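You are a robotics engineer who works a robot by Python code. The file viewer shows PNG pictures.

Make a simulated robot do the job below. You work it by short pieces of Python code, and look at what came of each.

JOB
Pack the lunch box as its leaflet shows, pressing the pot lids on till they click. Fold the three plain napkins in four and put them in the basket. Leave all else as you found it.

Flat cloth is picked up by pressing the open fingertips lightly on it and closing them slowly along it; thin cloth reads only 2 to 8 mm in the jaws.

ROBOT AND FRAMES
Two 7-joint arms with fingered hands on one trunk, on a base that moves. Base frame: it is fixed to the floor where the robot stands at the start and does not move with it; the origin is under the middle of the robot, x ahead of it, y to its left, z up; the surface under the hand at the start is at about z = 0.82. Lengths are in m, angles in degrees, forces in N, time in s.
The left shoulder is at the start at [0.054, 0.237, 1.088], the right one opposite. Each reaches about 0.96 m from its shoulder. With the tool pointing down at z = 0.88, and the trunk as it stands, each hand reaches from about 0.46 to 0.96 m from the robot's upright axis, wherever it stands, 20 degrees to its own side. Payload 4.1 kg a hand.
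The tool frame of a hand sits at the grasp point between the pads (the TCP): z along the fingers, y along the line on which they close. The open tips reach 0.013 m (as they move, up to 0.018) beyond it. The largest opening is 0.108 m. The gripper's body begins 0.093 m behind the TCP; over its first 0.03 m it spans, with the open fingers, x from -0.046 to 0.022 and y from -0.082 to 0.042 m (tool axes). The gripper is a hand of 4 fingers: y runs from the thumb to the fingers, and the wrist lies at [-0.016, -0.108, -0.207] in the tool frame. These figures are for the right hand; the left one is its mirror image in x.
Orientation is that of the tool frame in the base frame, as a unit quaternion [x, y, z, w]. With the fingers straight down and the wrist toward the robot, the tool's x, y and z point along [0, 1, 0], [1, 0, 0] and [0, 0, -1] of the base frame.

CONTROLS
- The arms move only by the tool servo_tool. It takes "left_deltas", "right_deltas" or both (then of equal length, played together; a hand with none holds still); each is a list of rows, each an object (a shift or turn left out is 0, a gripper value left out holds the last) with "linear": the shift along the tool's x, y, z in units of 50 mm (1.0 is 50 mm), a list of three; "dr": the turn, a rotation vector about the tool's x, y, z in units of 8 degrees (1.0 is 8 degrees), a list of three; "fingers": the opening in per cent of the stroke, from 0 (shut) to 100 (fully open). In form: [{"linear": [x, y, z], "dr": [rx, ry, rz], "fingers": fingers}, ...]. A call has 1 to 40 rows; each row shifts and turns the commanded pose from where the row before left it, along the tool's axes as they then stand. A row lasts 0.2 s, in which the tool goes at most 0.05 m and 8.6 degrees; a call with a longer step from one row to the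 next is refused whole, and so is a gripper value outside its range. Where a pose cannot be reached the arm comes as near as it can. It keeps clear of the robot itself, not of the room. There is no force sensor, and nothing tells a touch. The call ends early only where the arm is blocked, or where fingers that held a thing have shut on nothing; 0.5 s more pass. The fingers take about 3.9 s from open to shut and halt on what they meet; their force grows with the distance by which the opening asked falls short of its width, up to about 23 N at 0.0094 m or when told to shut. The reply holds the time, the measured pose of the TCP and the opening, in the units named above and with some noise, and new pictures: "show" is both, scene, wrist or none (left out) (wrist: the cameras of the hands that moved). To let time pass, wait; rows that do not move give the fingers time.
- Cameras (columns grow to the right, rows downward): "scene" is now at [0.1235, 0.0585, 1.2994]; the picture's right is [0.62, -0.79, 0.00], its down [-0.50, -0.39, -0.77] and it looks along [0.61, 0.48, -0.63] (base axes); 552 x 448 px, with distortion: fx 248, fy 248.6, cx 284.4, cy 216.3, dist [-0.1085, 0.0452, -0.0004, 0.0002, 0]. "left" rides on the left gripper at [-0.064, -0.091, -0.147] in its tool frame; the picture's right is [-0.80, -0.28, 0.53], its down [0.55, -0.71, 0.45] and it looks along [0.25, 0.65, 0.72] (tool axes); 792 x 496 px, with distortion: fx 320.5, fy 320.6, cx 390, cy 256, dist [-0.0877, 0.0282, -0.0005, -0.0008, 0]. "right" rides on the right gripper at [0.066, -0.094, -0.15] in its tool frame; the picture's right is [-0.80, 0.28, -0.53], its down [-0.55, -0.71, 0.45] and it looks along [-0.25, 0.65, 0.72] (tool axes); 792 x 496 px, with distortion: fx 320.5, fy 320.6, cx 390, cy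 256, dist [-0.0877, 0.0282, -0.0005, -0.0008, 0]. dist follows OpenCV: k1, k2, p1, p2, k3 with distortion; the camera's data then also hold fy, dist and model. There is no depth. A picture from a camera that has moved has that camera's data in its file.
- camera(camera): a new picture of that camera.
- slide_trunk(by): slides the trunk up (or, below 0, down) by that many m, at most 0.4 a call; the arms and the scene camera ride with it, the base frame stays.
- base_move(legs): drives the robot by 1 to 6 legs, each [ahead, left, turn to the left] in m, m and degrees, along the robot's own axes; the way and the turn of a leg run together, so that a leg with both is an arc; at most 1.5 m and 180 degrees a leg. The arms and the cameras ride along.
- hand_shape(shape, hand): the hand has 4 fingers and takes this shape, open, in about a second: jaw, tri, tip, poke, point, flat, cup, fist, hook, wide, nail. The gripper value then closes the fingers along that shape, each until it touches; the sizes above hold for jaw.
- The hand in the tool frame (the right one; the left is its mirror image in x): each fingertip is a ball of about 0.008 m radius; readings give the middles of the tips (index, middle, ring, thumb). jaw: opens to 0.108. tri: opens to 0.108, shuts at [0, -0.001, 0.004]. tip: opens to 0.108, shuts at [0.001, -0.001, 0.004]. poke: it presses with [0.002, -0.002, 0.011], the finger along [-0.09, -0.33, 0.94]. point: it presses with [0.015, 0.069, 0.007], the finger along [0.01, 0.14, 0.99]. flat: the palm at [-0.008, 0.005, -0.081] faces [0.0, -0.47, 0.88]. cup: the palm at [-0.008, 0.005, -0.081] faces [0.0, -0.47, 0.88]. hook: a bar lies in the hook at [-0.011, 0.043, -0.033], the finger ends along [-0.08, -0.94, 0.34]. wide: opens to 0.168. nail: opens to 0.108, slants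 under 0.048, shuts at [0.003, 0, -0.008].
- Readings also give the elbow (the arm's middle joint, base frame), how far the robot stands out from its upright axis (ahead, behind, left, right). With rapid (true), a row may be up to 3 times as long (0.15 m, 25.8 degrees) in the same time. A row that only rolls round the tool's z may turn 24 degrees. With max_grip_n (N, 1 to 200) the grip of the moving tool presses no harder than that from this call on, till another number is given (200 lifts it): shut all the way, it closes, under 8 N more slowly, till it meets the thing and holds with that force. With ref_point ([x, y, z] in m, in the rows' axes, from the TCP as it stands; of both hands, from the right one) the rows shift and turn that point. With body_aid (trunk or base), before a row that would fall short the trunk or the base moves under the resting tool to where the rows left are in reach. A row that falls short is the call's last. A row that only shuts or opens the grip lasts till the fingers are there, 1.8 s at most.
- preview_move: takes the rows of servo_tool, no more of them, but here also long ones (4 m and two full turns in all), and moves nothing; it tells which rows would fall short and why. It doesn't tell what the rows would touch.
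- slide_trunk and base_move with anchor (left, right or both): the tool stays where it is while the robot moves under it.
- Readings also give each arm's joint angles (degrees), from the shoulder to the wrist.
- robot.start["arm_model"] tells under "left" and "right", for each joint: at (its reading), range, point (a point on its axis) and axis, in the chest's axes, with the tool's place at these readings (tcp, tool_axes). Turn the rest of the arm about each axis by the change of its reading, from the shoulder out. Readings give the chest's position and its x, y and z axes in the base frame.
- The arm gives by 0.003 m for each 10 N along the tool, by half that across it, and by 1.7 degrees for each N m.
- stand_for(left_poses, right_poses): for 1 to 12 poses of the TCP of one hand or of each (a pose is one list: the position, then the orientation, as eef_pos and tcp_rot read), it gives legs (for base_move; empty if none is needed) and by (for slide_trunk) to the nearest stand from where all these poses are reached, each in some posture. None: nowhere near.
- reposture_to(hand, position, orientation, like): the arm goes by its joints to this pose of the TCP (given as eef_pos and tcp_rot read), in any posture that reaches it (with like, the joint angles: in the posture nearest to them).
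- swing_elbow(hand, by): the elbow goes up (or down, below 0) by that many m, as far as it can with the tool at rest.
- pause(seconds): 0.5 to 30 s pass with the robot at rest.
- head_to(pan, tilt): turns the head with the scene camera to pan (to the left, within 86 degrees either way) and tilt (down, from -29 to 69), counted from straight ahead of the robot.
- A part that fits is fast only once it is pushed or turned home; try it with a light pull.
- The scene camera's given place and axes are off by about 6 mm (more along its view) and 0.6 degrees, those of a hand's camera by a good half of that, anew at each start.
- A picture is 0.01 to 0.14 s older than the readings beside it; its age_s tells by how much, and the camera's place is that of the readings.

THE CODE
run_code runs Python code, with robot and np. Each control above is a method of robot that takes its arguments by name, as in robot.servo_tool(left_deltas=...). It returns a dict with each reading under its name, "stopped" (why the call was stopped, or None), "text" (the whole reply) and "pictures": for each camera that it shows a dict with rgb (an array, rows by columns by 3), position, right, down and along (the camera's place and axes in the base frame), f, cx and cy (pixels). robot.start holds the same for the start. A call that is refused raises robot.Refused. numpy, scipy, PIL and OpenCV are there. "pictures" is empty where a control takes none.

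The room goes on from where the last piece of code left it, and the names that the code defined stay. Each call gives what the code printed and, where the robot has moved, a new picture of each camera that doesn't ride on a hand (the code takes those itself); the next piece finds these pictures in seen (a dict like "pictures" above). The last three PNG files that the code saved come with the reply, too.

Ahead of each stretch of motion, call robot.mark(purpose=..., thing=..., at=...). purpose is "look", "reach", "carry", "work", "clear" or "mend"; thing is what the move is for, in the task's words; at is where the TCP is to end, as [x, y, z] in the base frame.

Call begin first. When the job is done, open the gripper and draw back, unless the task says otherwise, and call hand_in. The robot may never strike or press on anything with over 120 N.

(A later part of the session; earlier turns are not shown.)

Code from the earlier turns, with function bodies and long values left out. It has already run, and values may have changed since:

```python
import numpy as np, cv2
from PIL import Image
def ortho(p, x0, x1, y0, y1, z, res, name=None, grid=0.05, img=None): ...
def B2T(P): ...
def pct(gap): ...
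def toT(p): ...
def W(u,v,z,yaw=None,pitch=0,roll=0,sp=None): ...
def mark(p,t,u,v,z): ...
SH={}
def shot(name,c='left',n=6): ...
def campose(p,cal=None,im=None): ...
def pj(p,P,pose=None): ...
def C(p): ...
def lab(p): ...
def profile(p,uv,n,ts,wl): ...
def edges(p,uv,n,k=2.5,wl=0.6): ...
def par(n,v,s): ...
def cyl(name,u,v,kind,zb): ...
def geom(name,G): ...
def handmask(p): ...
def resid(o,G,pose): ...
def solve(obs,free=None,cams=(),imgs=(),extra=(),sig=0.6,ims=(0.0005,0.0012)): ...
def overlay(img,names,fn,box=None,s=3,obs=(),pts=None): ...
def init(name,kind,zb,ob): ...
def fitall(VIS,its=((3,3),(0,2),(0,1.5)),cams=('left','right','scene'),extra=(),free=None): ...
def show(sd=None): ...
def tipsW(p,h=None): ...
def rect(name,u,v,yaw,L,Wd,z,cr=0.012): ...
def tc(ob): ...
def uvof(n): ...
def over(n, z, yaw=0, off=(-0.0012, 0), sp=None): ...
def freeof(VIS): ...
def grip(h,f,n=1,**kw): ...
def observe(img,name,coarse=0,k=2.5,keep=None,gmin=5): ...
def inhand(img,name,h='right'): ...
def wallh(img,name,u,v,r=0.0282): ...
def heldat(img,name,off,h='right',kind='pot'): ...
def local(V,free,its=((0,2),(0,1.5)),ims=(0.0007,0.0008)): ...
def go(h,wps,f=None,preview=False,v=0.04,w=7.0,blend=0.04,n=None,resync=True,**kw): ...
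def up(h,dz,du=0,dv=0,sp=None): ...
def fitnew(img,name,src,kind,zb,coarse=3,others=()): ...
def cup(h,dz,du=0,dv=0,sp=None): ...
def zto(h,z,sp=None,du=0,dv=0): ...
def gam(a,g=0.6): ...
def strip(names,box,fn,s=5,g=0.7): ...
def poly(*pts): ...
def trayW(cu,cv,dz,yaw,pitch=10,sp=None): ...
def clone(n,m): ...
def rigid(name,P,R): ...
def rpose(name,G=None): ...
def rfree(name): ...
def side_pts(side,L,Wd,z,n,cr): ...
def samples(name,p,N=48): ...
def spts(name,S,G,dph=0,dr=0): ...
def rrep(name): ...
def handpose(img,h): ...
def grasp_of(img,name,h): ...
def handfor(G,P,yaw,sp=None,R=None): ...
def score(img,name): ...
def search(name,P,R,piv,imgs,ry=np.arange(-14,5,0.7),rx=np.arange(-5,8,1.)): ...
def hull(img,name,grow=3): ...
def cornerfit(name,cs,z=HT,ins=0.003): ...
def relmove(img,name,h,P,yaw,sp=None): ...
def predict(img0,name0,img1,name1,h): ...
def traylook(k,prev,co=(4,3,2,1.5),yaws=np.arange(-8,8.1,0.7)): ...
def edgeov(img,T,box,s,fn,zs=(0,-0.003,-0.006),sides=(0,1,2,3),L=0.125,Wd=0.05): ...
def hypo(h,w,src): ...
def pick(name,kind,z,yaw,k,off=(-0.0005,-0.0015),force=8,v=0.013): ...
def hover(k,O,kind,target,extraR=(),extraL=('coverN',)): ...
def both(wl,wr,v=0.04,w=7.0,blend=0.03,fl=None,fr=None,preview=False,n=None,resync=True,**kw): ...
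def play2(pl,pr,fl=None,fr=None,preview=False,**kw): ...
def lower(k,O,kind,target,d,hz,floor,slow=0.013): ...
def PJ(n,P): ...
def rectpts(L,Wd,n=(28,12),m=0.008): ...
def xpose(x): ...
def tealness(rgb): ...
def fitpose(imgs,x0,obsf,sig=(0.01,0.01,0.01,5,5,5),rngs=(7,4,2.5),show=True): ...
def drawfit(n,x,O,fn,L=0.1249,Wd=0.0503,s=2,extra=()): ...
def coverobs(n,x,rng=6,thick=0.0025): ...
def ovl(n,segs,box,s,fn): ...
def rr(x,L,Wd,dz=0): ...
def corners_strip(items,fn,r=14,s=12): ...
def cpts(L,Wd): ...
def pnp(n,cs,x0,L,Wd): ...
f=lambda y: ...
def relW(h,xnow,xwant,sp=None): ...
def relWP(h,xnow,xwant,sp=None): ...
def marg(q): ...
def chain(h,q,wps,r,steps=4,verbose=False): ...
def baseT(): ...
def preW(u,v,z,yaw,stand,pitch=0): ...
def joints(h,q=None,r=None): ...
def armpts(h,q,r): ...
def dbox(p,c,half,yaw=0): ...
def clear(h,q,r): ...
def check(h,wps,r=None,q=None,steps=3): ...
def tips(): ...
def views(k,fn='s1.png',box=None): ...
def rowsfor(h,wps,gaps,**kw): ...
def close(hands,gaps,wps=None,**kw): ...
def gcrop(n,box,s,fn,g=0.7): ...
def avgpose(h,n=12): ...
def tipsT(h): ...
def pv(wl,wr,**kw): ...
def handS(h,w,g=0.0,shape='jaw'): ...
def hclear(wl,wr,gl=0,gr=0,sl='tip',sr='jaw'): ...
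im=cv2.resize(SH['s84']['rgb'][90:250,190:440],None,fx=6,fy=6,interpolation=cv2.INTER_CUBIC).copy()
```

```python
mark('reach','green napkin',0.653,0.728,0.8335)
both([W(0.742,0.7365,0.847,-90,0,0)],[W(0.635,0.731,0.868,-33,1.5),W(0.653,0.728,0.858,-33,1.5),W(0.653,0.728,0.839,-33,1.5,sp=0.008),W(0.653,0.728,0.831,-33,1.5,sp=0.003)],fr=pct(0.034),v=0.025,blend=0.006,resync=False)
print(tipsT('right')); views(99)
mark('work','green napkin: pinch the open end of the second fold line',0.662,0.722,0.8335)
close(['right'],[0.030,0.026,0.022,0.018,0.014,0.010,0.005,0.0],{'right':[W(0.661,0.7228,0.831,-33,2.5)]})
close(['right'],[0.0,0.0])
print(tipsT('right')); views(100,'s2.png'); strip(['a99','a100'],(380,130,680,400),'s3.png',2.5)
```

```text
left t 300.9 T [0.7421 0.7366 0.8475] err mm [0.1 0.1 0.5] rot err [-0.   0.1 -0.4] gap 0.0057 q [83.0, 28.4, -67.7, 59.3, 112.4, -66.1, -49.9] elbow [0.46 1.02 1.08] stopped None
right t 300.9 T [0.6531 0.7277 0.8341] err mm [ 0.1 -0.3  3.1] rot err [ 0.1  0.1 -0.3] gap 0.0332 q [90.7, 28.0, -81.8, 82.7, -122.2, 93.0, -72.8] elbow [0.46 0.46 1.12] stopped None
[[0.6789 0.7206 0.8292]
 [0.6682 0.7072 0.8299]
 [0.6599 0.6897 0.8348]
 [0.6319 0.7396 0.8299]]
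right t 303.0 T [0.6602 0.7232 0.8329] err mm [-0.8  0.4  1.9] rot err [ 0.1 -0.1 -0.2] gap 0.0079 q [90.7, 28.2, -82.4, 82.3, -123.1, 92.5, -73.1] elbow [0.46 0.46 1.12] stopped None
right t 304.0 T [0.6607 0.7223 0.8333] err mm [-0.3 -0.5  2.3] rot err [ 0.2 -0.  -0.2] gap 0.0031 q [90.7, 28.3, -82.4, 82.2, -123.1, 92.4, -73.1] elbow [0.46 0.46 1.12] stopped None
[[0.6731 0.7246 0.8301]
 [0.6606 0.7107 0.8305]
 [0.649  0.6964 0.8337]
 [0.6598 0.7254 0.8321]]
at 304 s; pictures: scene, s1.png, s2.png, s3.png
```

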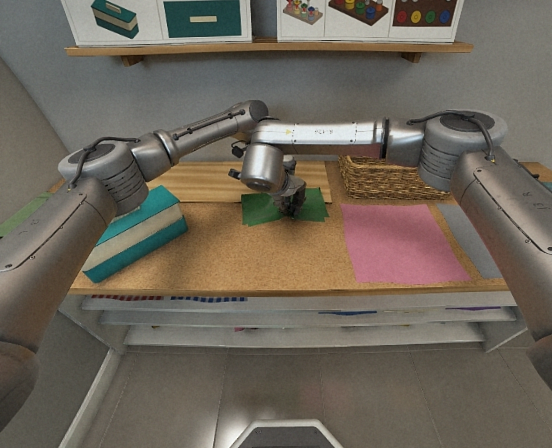

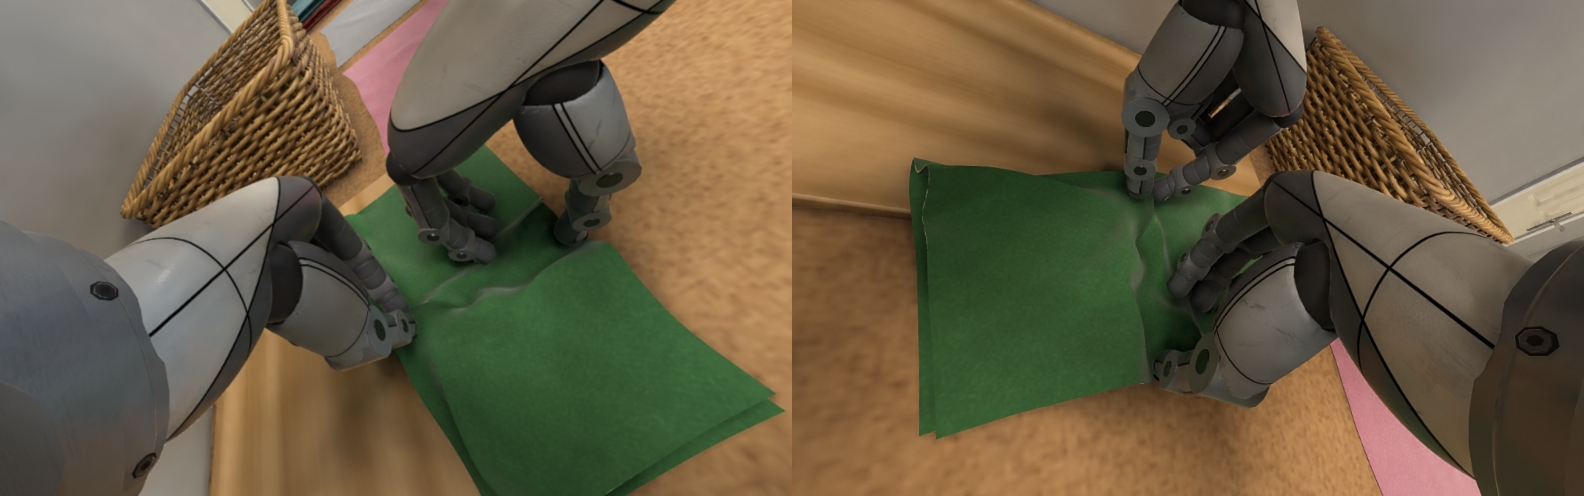

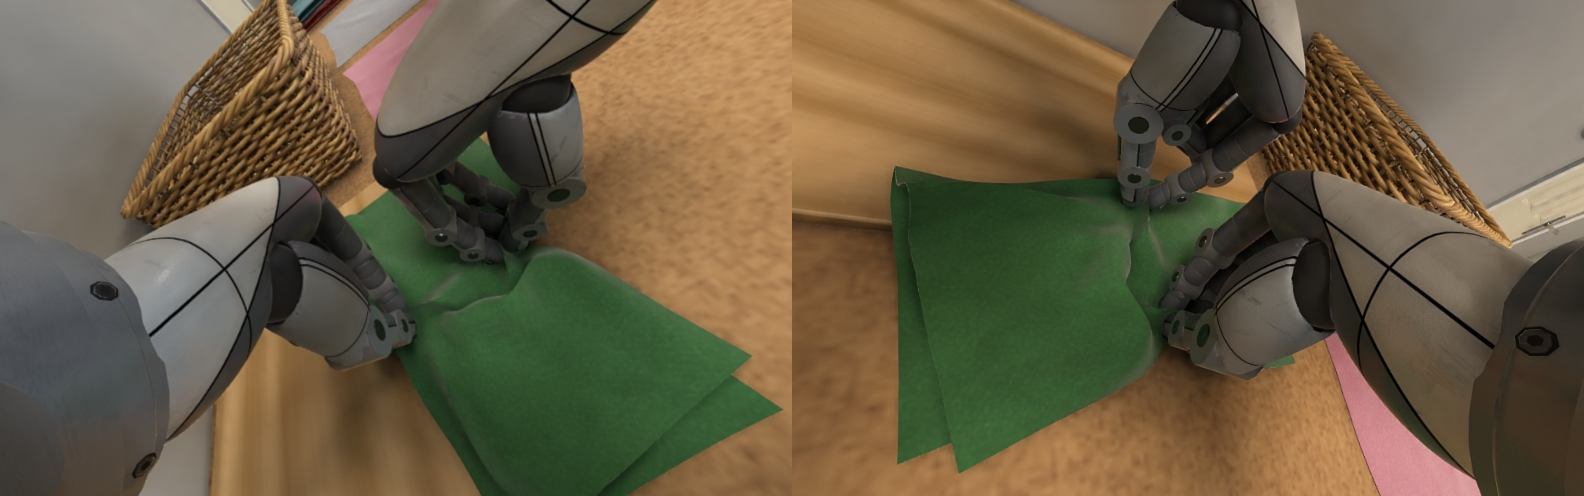

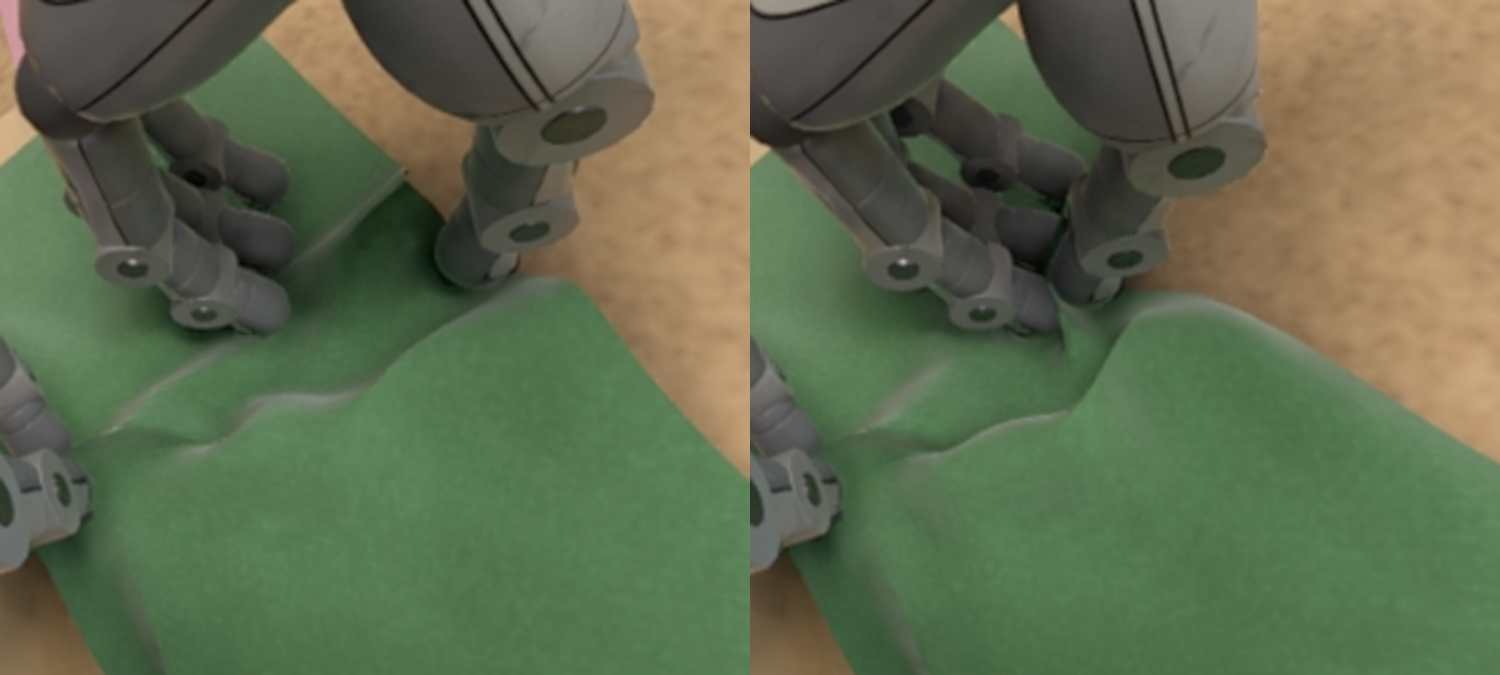

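```python
mark('work','green napkin: second fold',0.735,0.7365,0.885)
both([W(0.732,0.7365,0.885,-90,0,0)],[W(0.660,0.7228,0.845,-33,2),W(0.645,0.724,0.885,-33,2)],v=0.012,blend=0.005,resync=False)
print(tipsT('right')); views(101); gcrop('s101',(225,160,345,245),10,'s2.png')
```

```text
left t 306.5 T [0.7319 0.7374 0.8853] err mm [-0.1  0.9  0.3] rot err [-0.   0.1 -0.4] gap 0.0057 q [84.8, 31.5, -66.7, 64.8, 112.4, -67.2, -45.5] elbow [0.46 1.04 1.1 ] stopped None
right t 306.5 T [0.6447 0.7235 0.885 ] err mm [-0.3 -0.5  0. ] rot err [-0.2  0.1 -0.2] gap 0.0026 q [94.7, 30.6, -80.2, 85.7, -118.8, 96.3, -73.6] elbow [0.46 0.46 1.16] stopped None
[[0.6566 0.7273 0.8813]
 [0.6446 0.7119 0.8823]
 [0.633  0.6976 0.8856]
 [0.6438 0.7266 0.8838]]
at 306 s; pictures: scene, s1.png, s2.png
```

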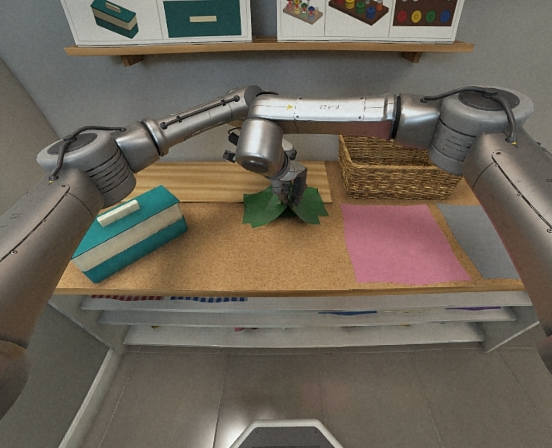

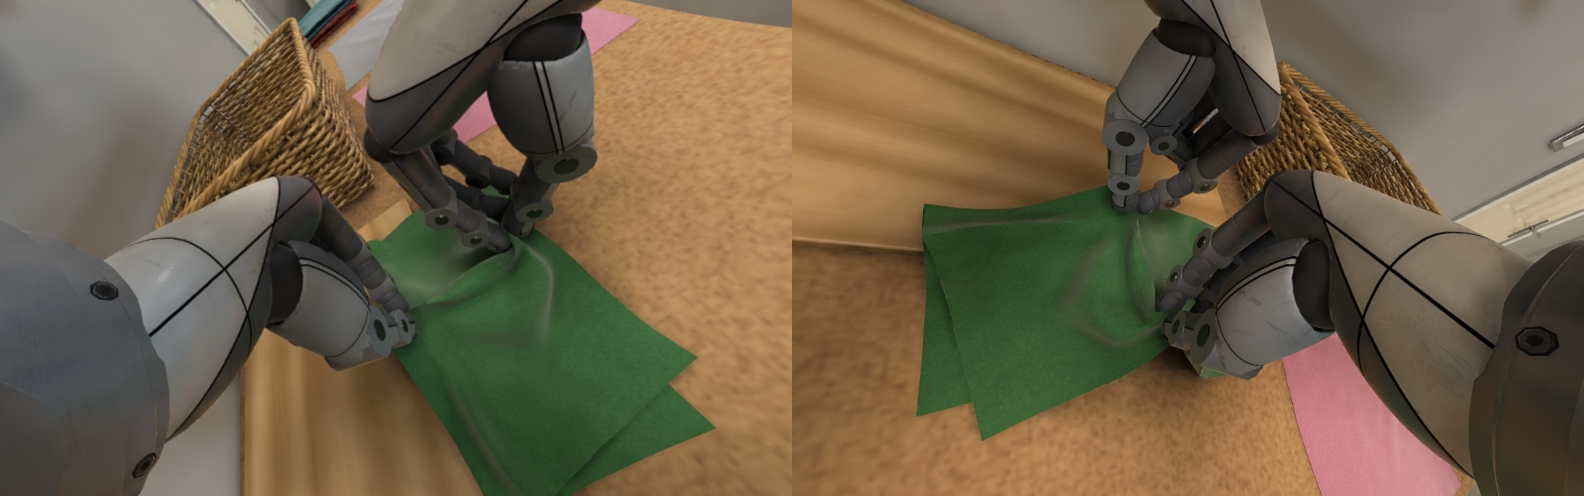

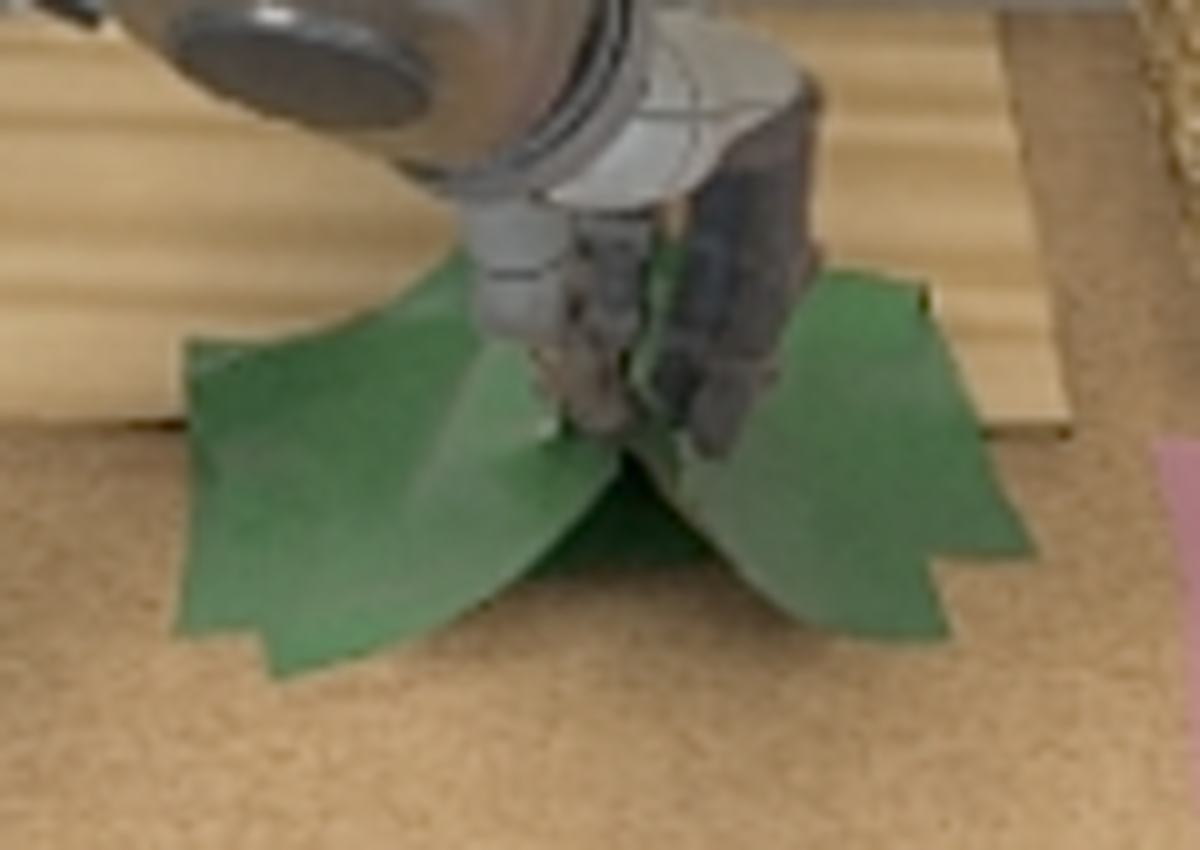

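```python
shot('s101','scene',12)
ortho(C('s101'),0.56,0.80,0.58,0.90,0.8185,0.0003,'s1.png')
gcrop('s101',(265,195,310,230),24,'s2.png',0.45)
gcrop('b101',(250,150,500,400),5,'s3.png',0.6)
```

```text
at 306 s; pictures: s1.png, s2.png, s3.png
```

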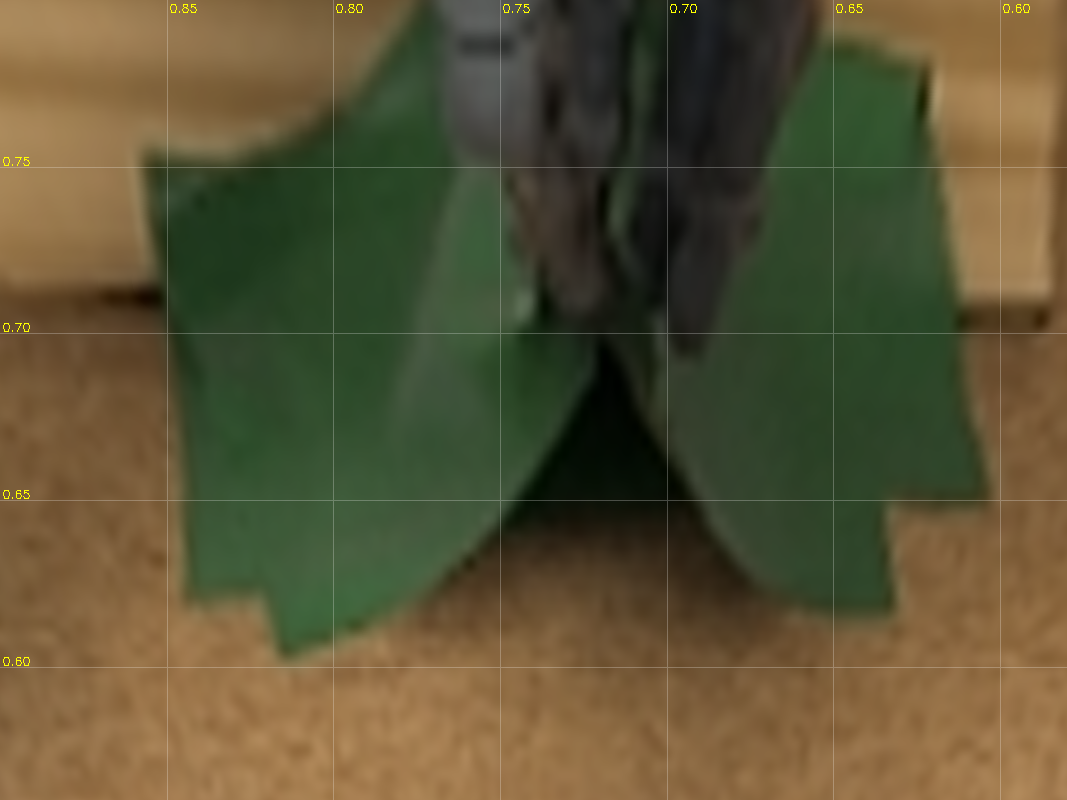

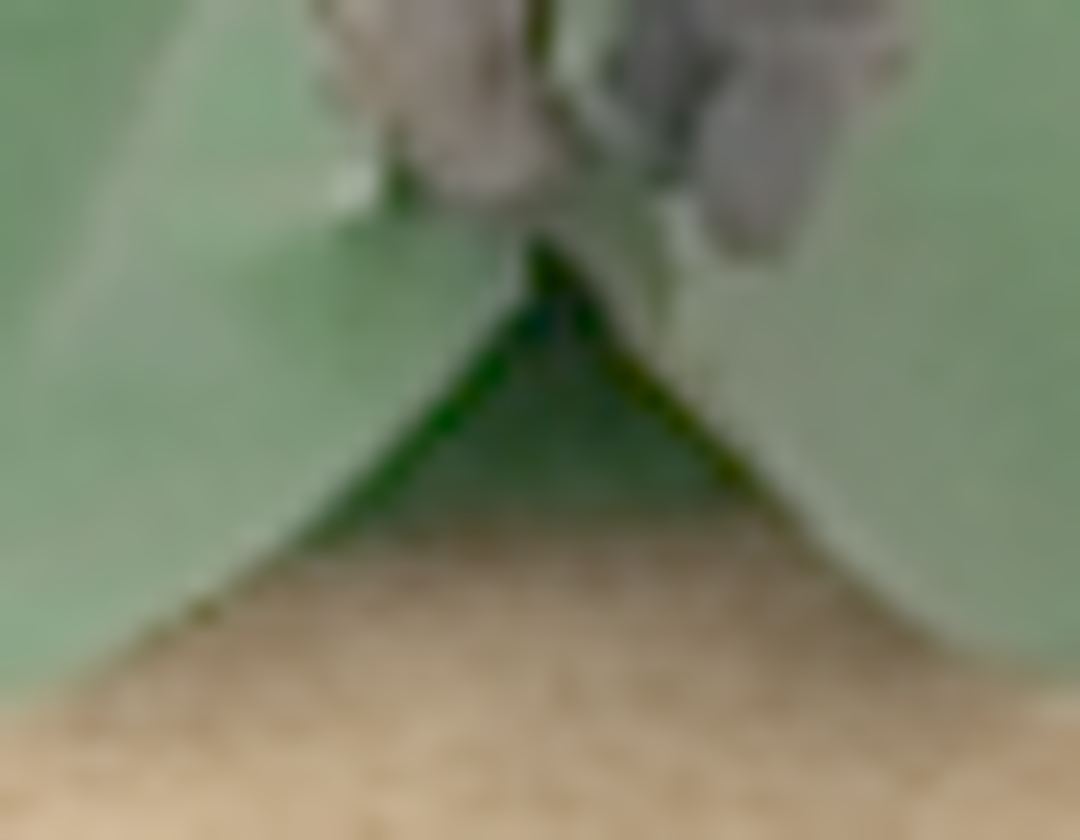

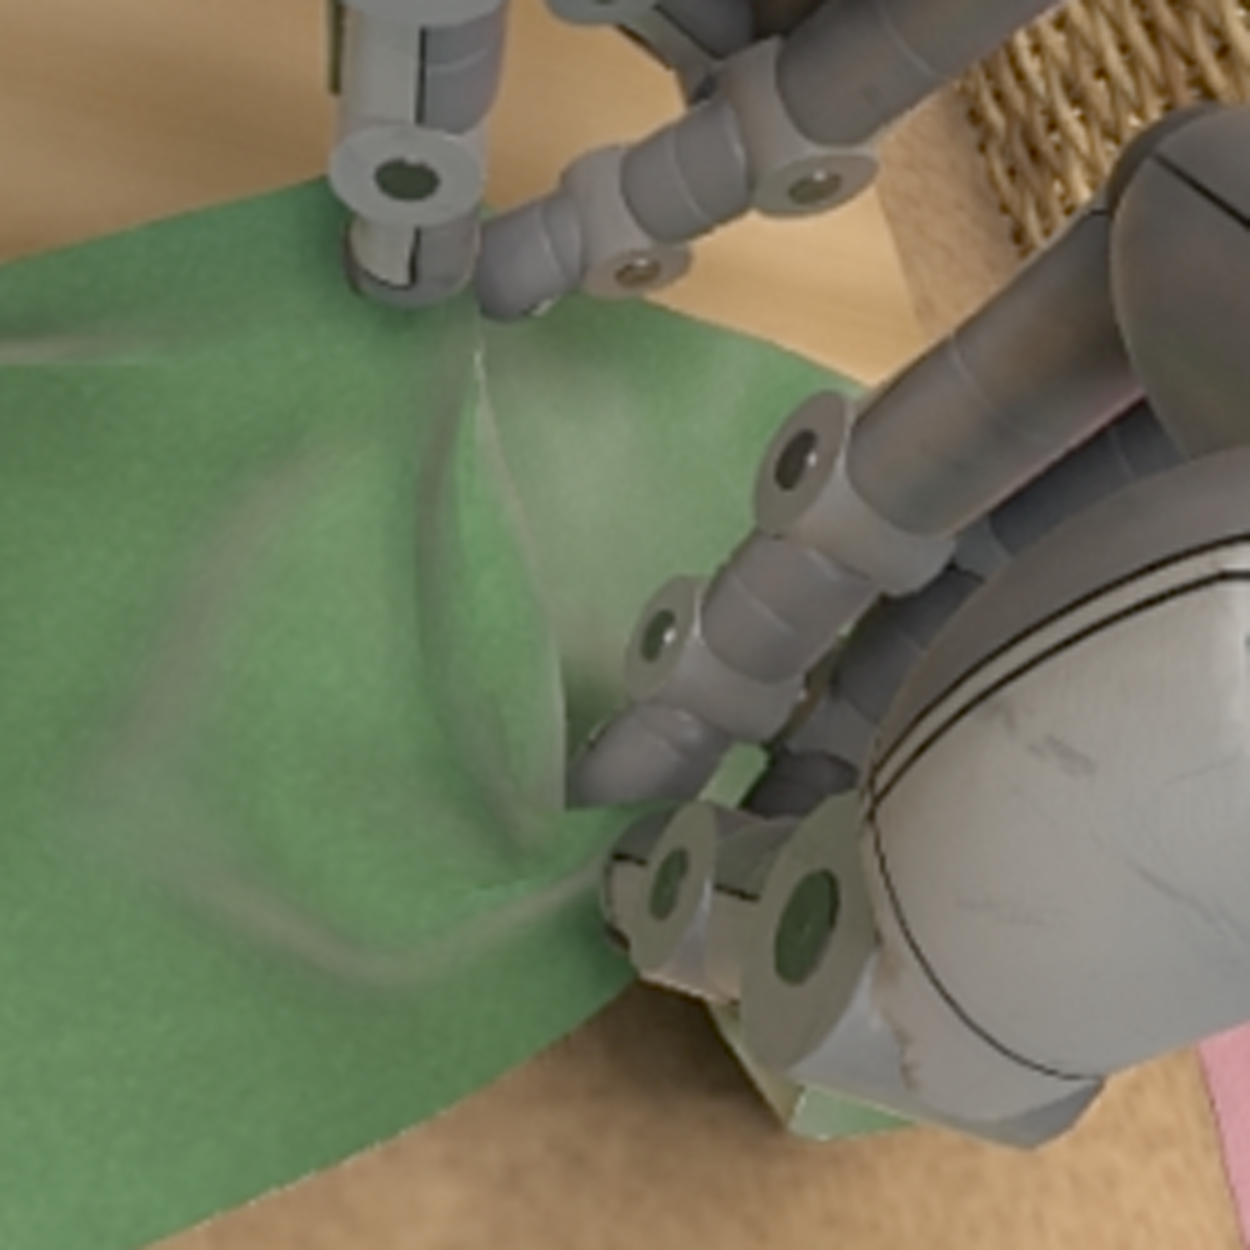

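```python
mark('mend','green napkin: take the lower layer too',0.652,0.730,0.8335)
both([W(0.746,0.7365,0.847,-90,0,0)],[W(0.668,0.720,0.840,-33,0)],v=0.015,resync=False)
close(['right'],[0.008,0.014,0.02,0.026,0.032,0.038,0.044,0.046],{'right':[W(0.649,0.732,0.841,-33,-3)]})
print(tipsT('right')); views(102); gcrop('a102',(380,130,680,400),4,'s2.png',0.6); gcrop('b102',(280,170,500,450),4,'s3.png',0.6)
```

```text
left t 308.0 T [0.7457 0.7374 0.8472] err mm [-0.3  0.9  0.2] rot err [-0.   0.2 -0.4] gap 0.0057 q [82.5, 27.7, -66.1, 58.1, 111.2, -67.2, -50.3] elbow [0.46 1.02 1.08] stopped None
right t 308.0 T [0.6673 0.7198 0.8404] err mm [-0.7 -0.2  0.4] rot err [ 0.1 -0.1 -0.2] gap 0.0026 q [90.4, 29.2, -80.6, 80.4, -121.4, 91.7, -76.3] elbow [0.46 0.46 1.12] stopped None
right t 310.2 T [0.6492 0.7314 0.8414] err mm [ 0.2 -0.6  0.4] rot err [-0.  -0.3 -0.3] gap 0.044 q [90.2, 28.8, -79.5, 81.5, -119.0, 92.7, -75.4] elbow [0.46 0.46 1.12] stopped None
[[0.68   0.7222 0.8361]
 [0.6678 0.706  0.8357]
 [0.6596 0.6905 0.8406]
 [0.6217 0.7458 0.84  ]]
at 310 s; pictures: scene, s1.png, s2.png, s3.png
```

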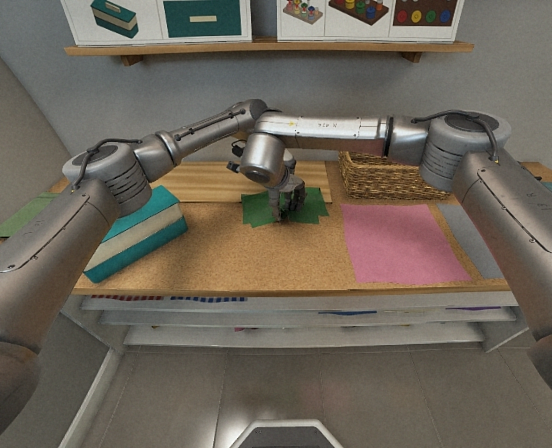

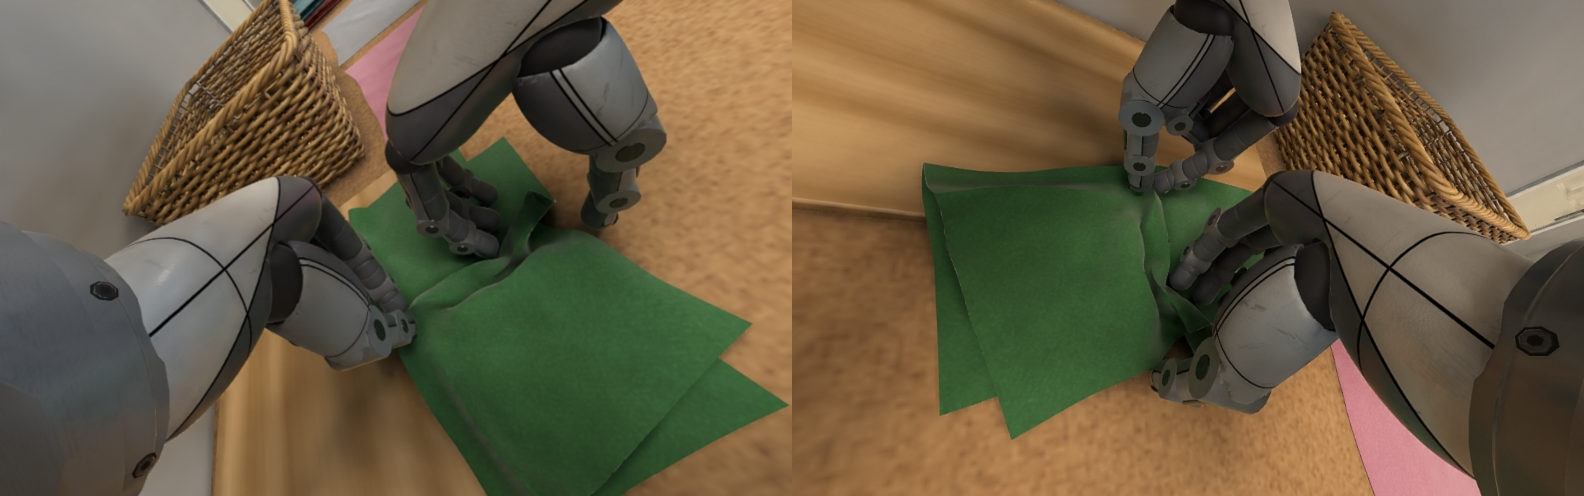

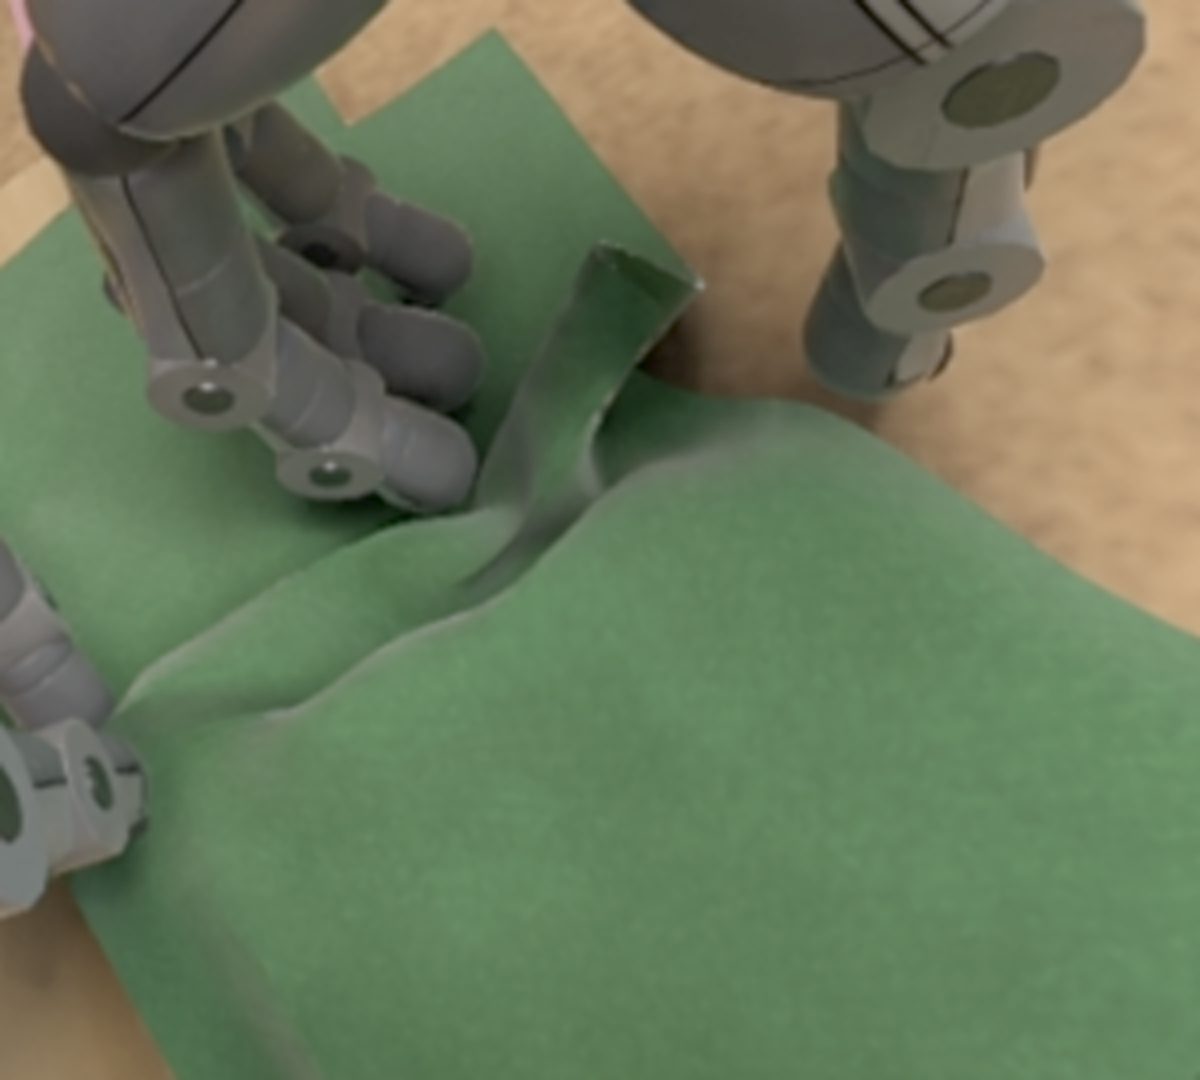

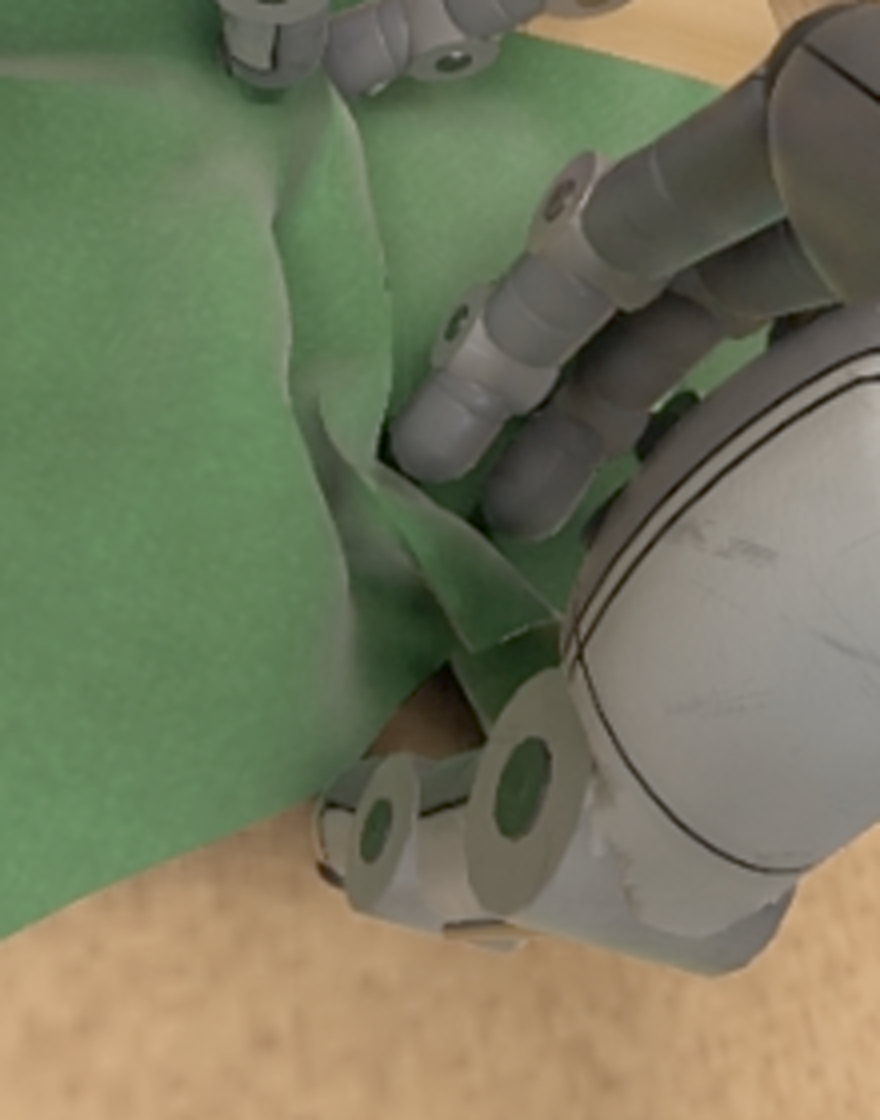

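```python
ortho(C('b102'),0.60,0.72,0.66,0.80,0.8185,0.00015,'s1.png',0.01); ortho(C('a102'),0.60,0.72,0.66,0.80,0.8185,0.00015,'s2.png',0.01); ortho(C('s102'),0.56,0.80,0.58,0.90,0.8185,0.0003,'s3.png')
```

```text
at 310 s; pictures: s1.png, s2.png, s3.png
```

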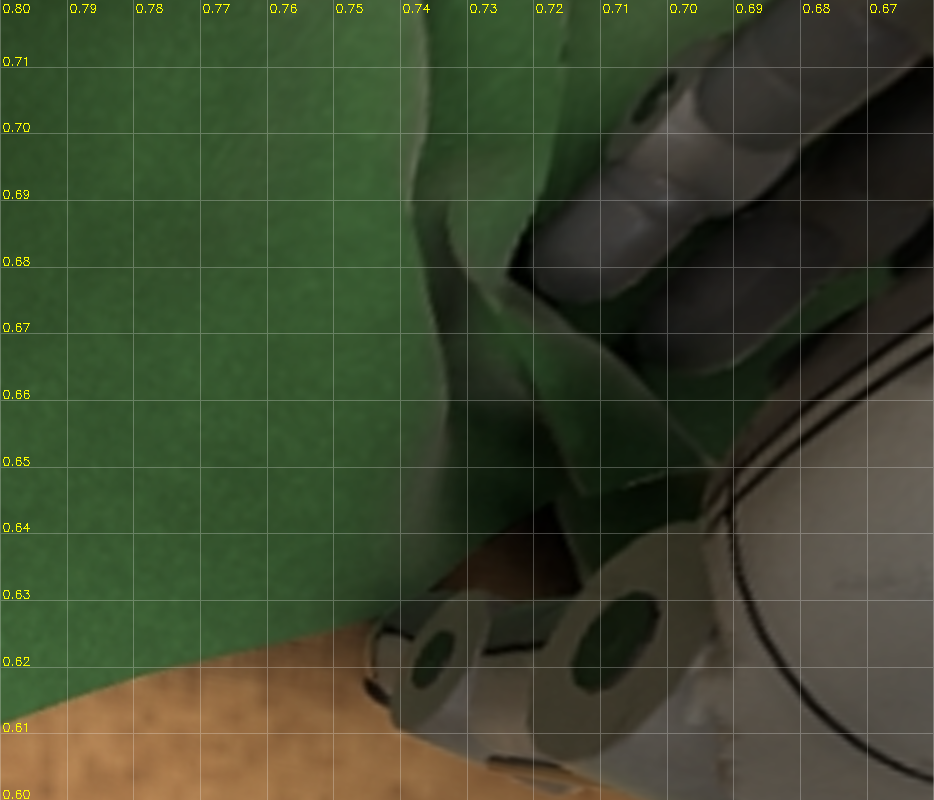

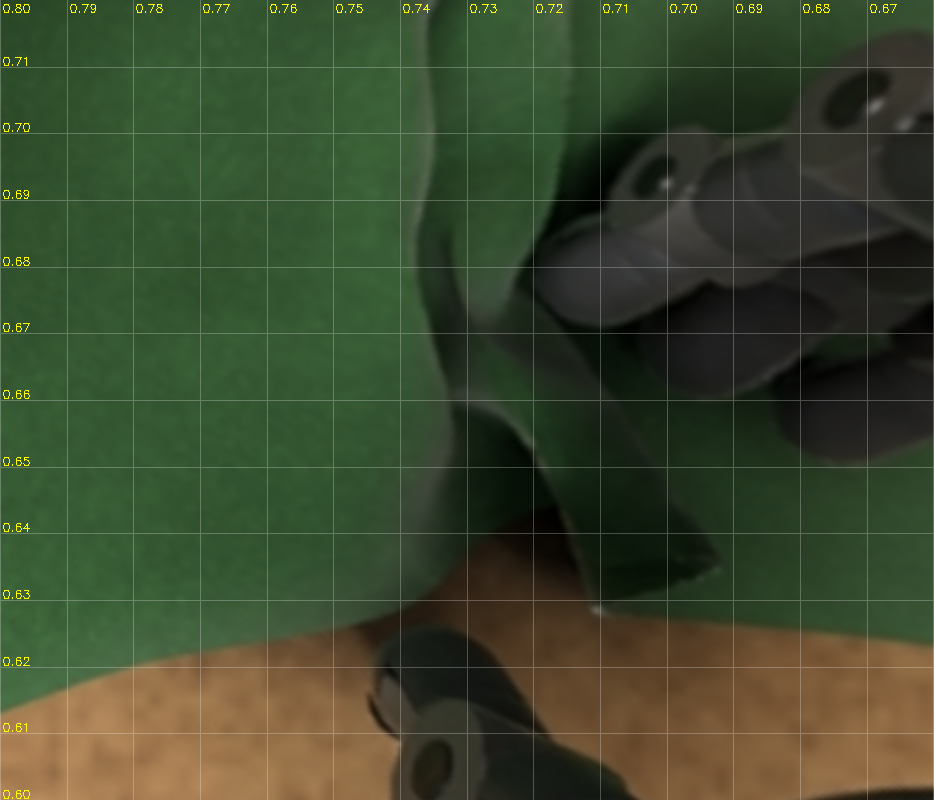

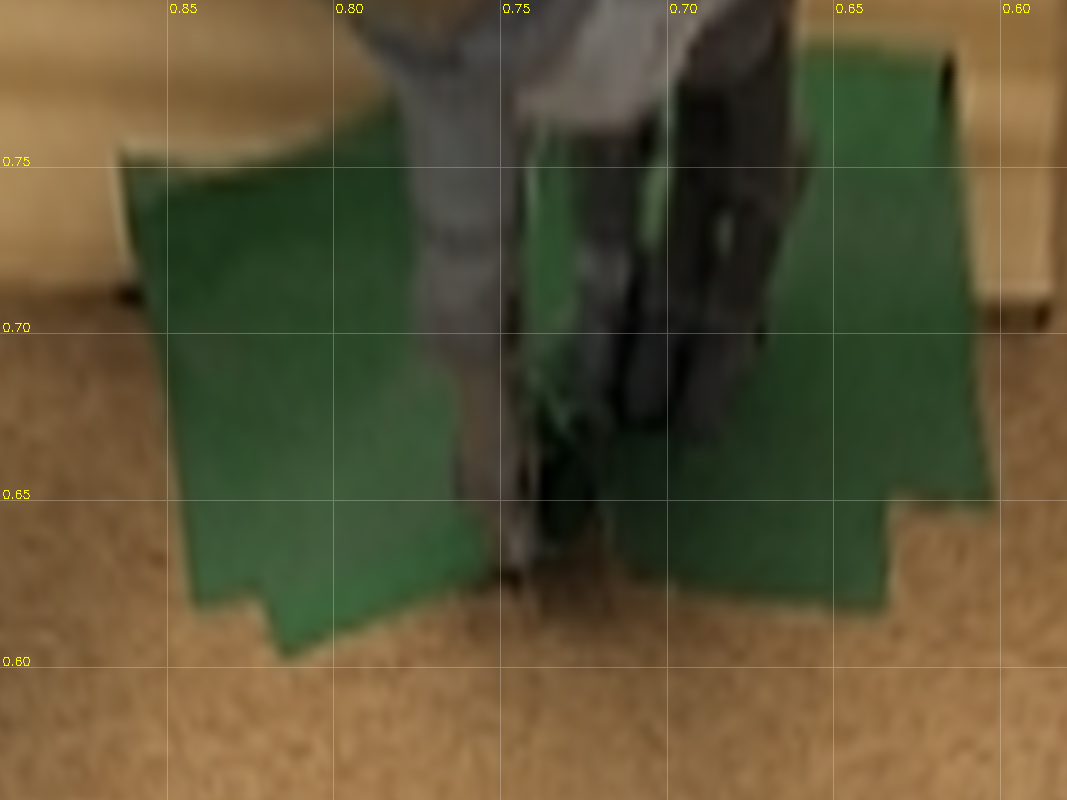

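```python
def tcp_for(F,yaw,g):
    d=np.array([np.cos(np.radians(yaw)),np.sin(np.radians(yaw))]); return np.array(F)-(0.008+g/2)*d
for yaw in (-15,-20):
  for lw in (W(0.746,0.7365,0.847,-90,0,0),W(0.746,0.7365,0.847,-90,0,-7),W(0.746,0.742,0.847,-82,0,-7)):
    a=tcp_for((0.680,0.711),yaw,0.044); b=tcp_for((0.678,0.712),yaw,0)
    print(yaw,a.round(4),b.round(4),hclear(lw,W(a[0],a[1],0.833,yaw,2),0,0.044),hclear(lw,W(b[0],b[1],0.833,yaw,3),0,0))
check('left',[W(0.746,0.7365,0.847,-90,0,-7),W(0.746,0.742,0.847,-82,0,-7)]);
```

```text
-15 [0.651  0.7188] [0.6703 0.7141] (0.014, 15, 14) (0.01, 15, 14)
-15 [0.651  0.7188] [0.6703 0.7141] (0.015, 15, 14) (0.01, 15, 14)
-15 [0.651  0.7188] [0.6703 0.7141] (0.018, 15, 14) (0.013, 15, 14)
-20 [0.6518 0.7213] [0.6705 0.7147] (0.014, 14, 14) (0.009, 14, 14)
-20 [0.6518 0.7213] [0.6705 0.7147] (0.014, 15, 14) (0.01, 15, 14)
-20 [0.6518 0.7213] [0.6705 0.7147] (0.018, 15, 14) (0.014, 15, 14)
left [0.746 0.736 0.847] marg 38 err 0.0 elbow [0.47 0.97 1.08] {'shelf': np.float64(0.077)}
left [0.746 0.742 0.847] marg 46 err 0.0 elbow [0.47 1.01 1.07] {}
at 310 s; pictures: none, as the robot has not moved
```

```python
go('right',[W(0.651,0.7188,0.840,-15,2.5),W(0.651,0.7188,0.8298,-15,2.5,sp=0.003)],v=0.01,blend=0.002,f=pct(0.044),resync=False)
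print(tipsT('right'))
close(['right'],[0.040,0.036,0.032,0.028,0.024,0.02,0.016],{'right':[W(0.6645,0.7152,0.8298,-15,3.2)]})
print(tipsT('right')); views(103)
close(['right'],[0.012,0.007,0.0,0.0,0.0,0.0],{'right':[W(0.6705,0.7137,0.8300,-15,3.5)]})
print(tipsT('right')); views(104,'s2.png'); strip(['a103','a104'],(400,150,640,350),'s3.png',3.2)
```

```text
right t 312.1 T [0.6508 0.7184 0.8343] err mm [-0.2 -0.4  4.5] rot err [ 0.1  0.2 -0.1] gap 0.0443 q [89.6, 34.5, -82.3, 91.0, -125.3, 82.4, -85.0] elbow [0.46 0.42 1.13] stopped None
[[0.6828 0.7198 0.8319]
 [0.6759 0.7013 0.8315]
 [0.6724 0.6838 0.8354]
 [0.6216 0.724  0.8303]]
right t 314.0 T [0.6648 0.7147 0.8316] err mm [ 0.3 -0.5  1.8] rot err [ 0.3  0.2 -0.1] gap 0.0132 q [89.4, 34.4, -82.6, 89.1, -126.1, 81.0, -86.0] elbow [0.46 0.42 1.13] stopped None
[[0.6757 0.7203 0.8289]
 [0.674  0.7017 0.8292]
 [0.6677 0.6855 0.8311]
 [0.6591 0.7182 0.8318]]
right t 316.3 T [0.6701 0.7132 0.8323] err mm [-0.4 -0.5  2.3] rot err [ 0.1 -0.2 -0.2] gap 0.0045 q [89.5, 34.3, -82.8, 88.5, -126.7, 80.7, -86.3] elbow [0.46 0.42 1.13] stopped None
[[0.6819 0.7195 0.8289]
 [0.6745 0.7013 0.8297]
 [0.6687 0.6841 0.832 ]
 [0.6668 0.7163 0.8318]]
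at 316 s; pictures: scene, s1.png, s2.png, s3.png
```

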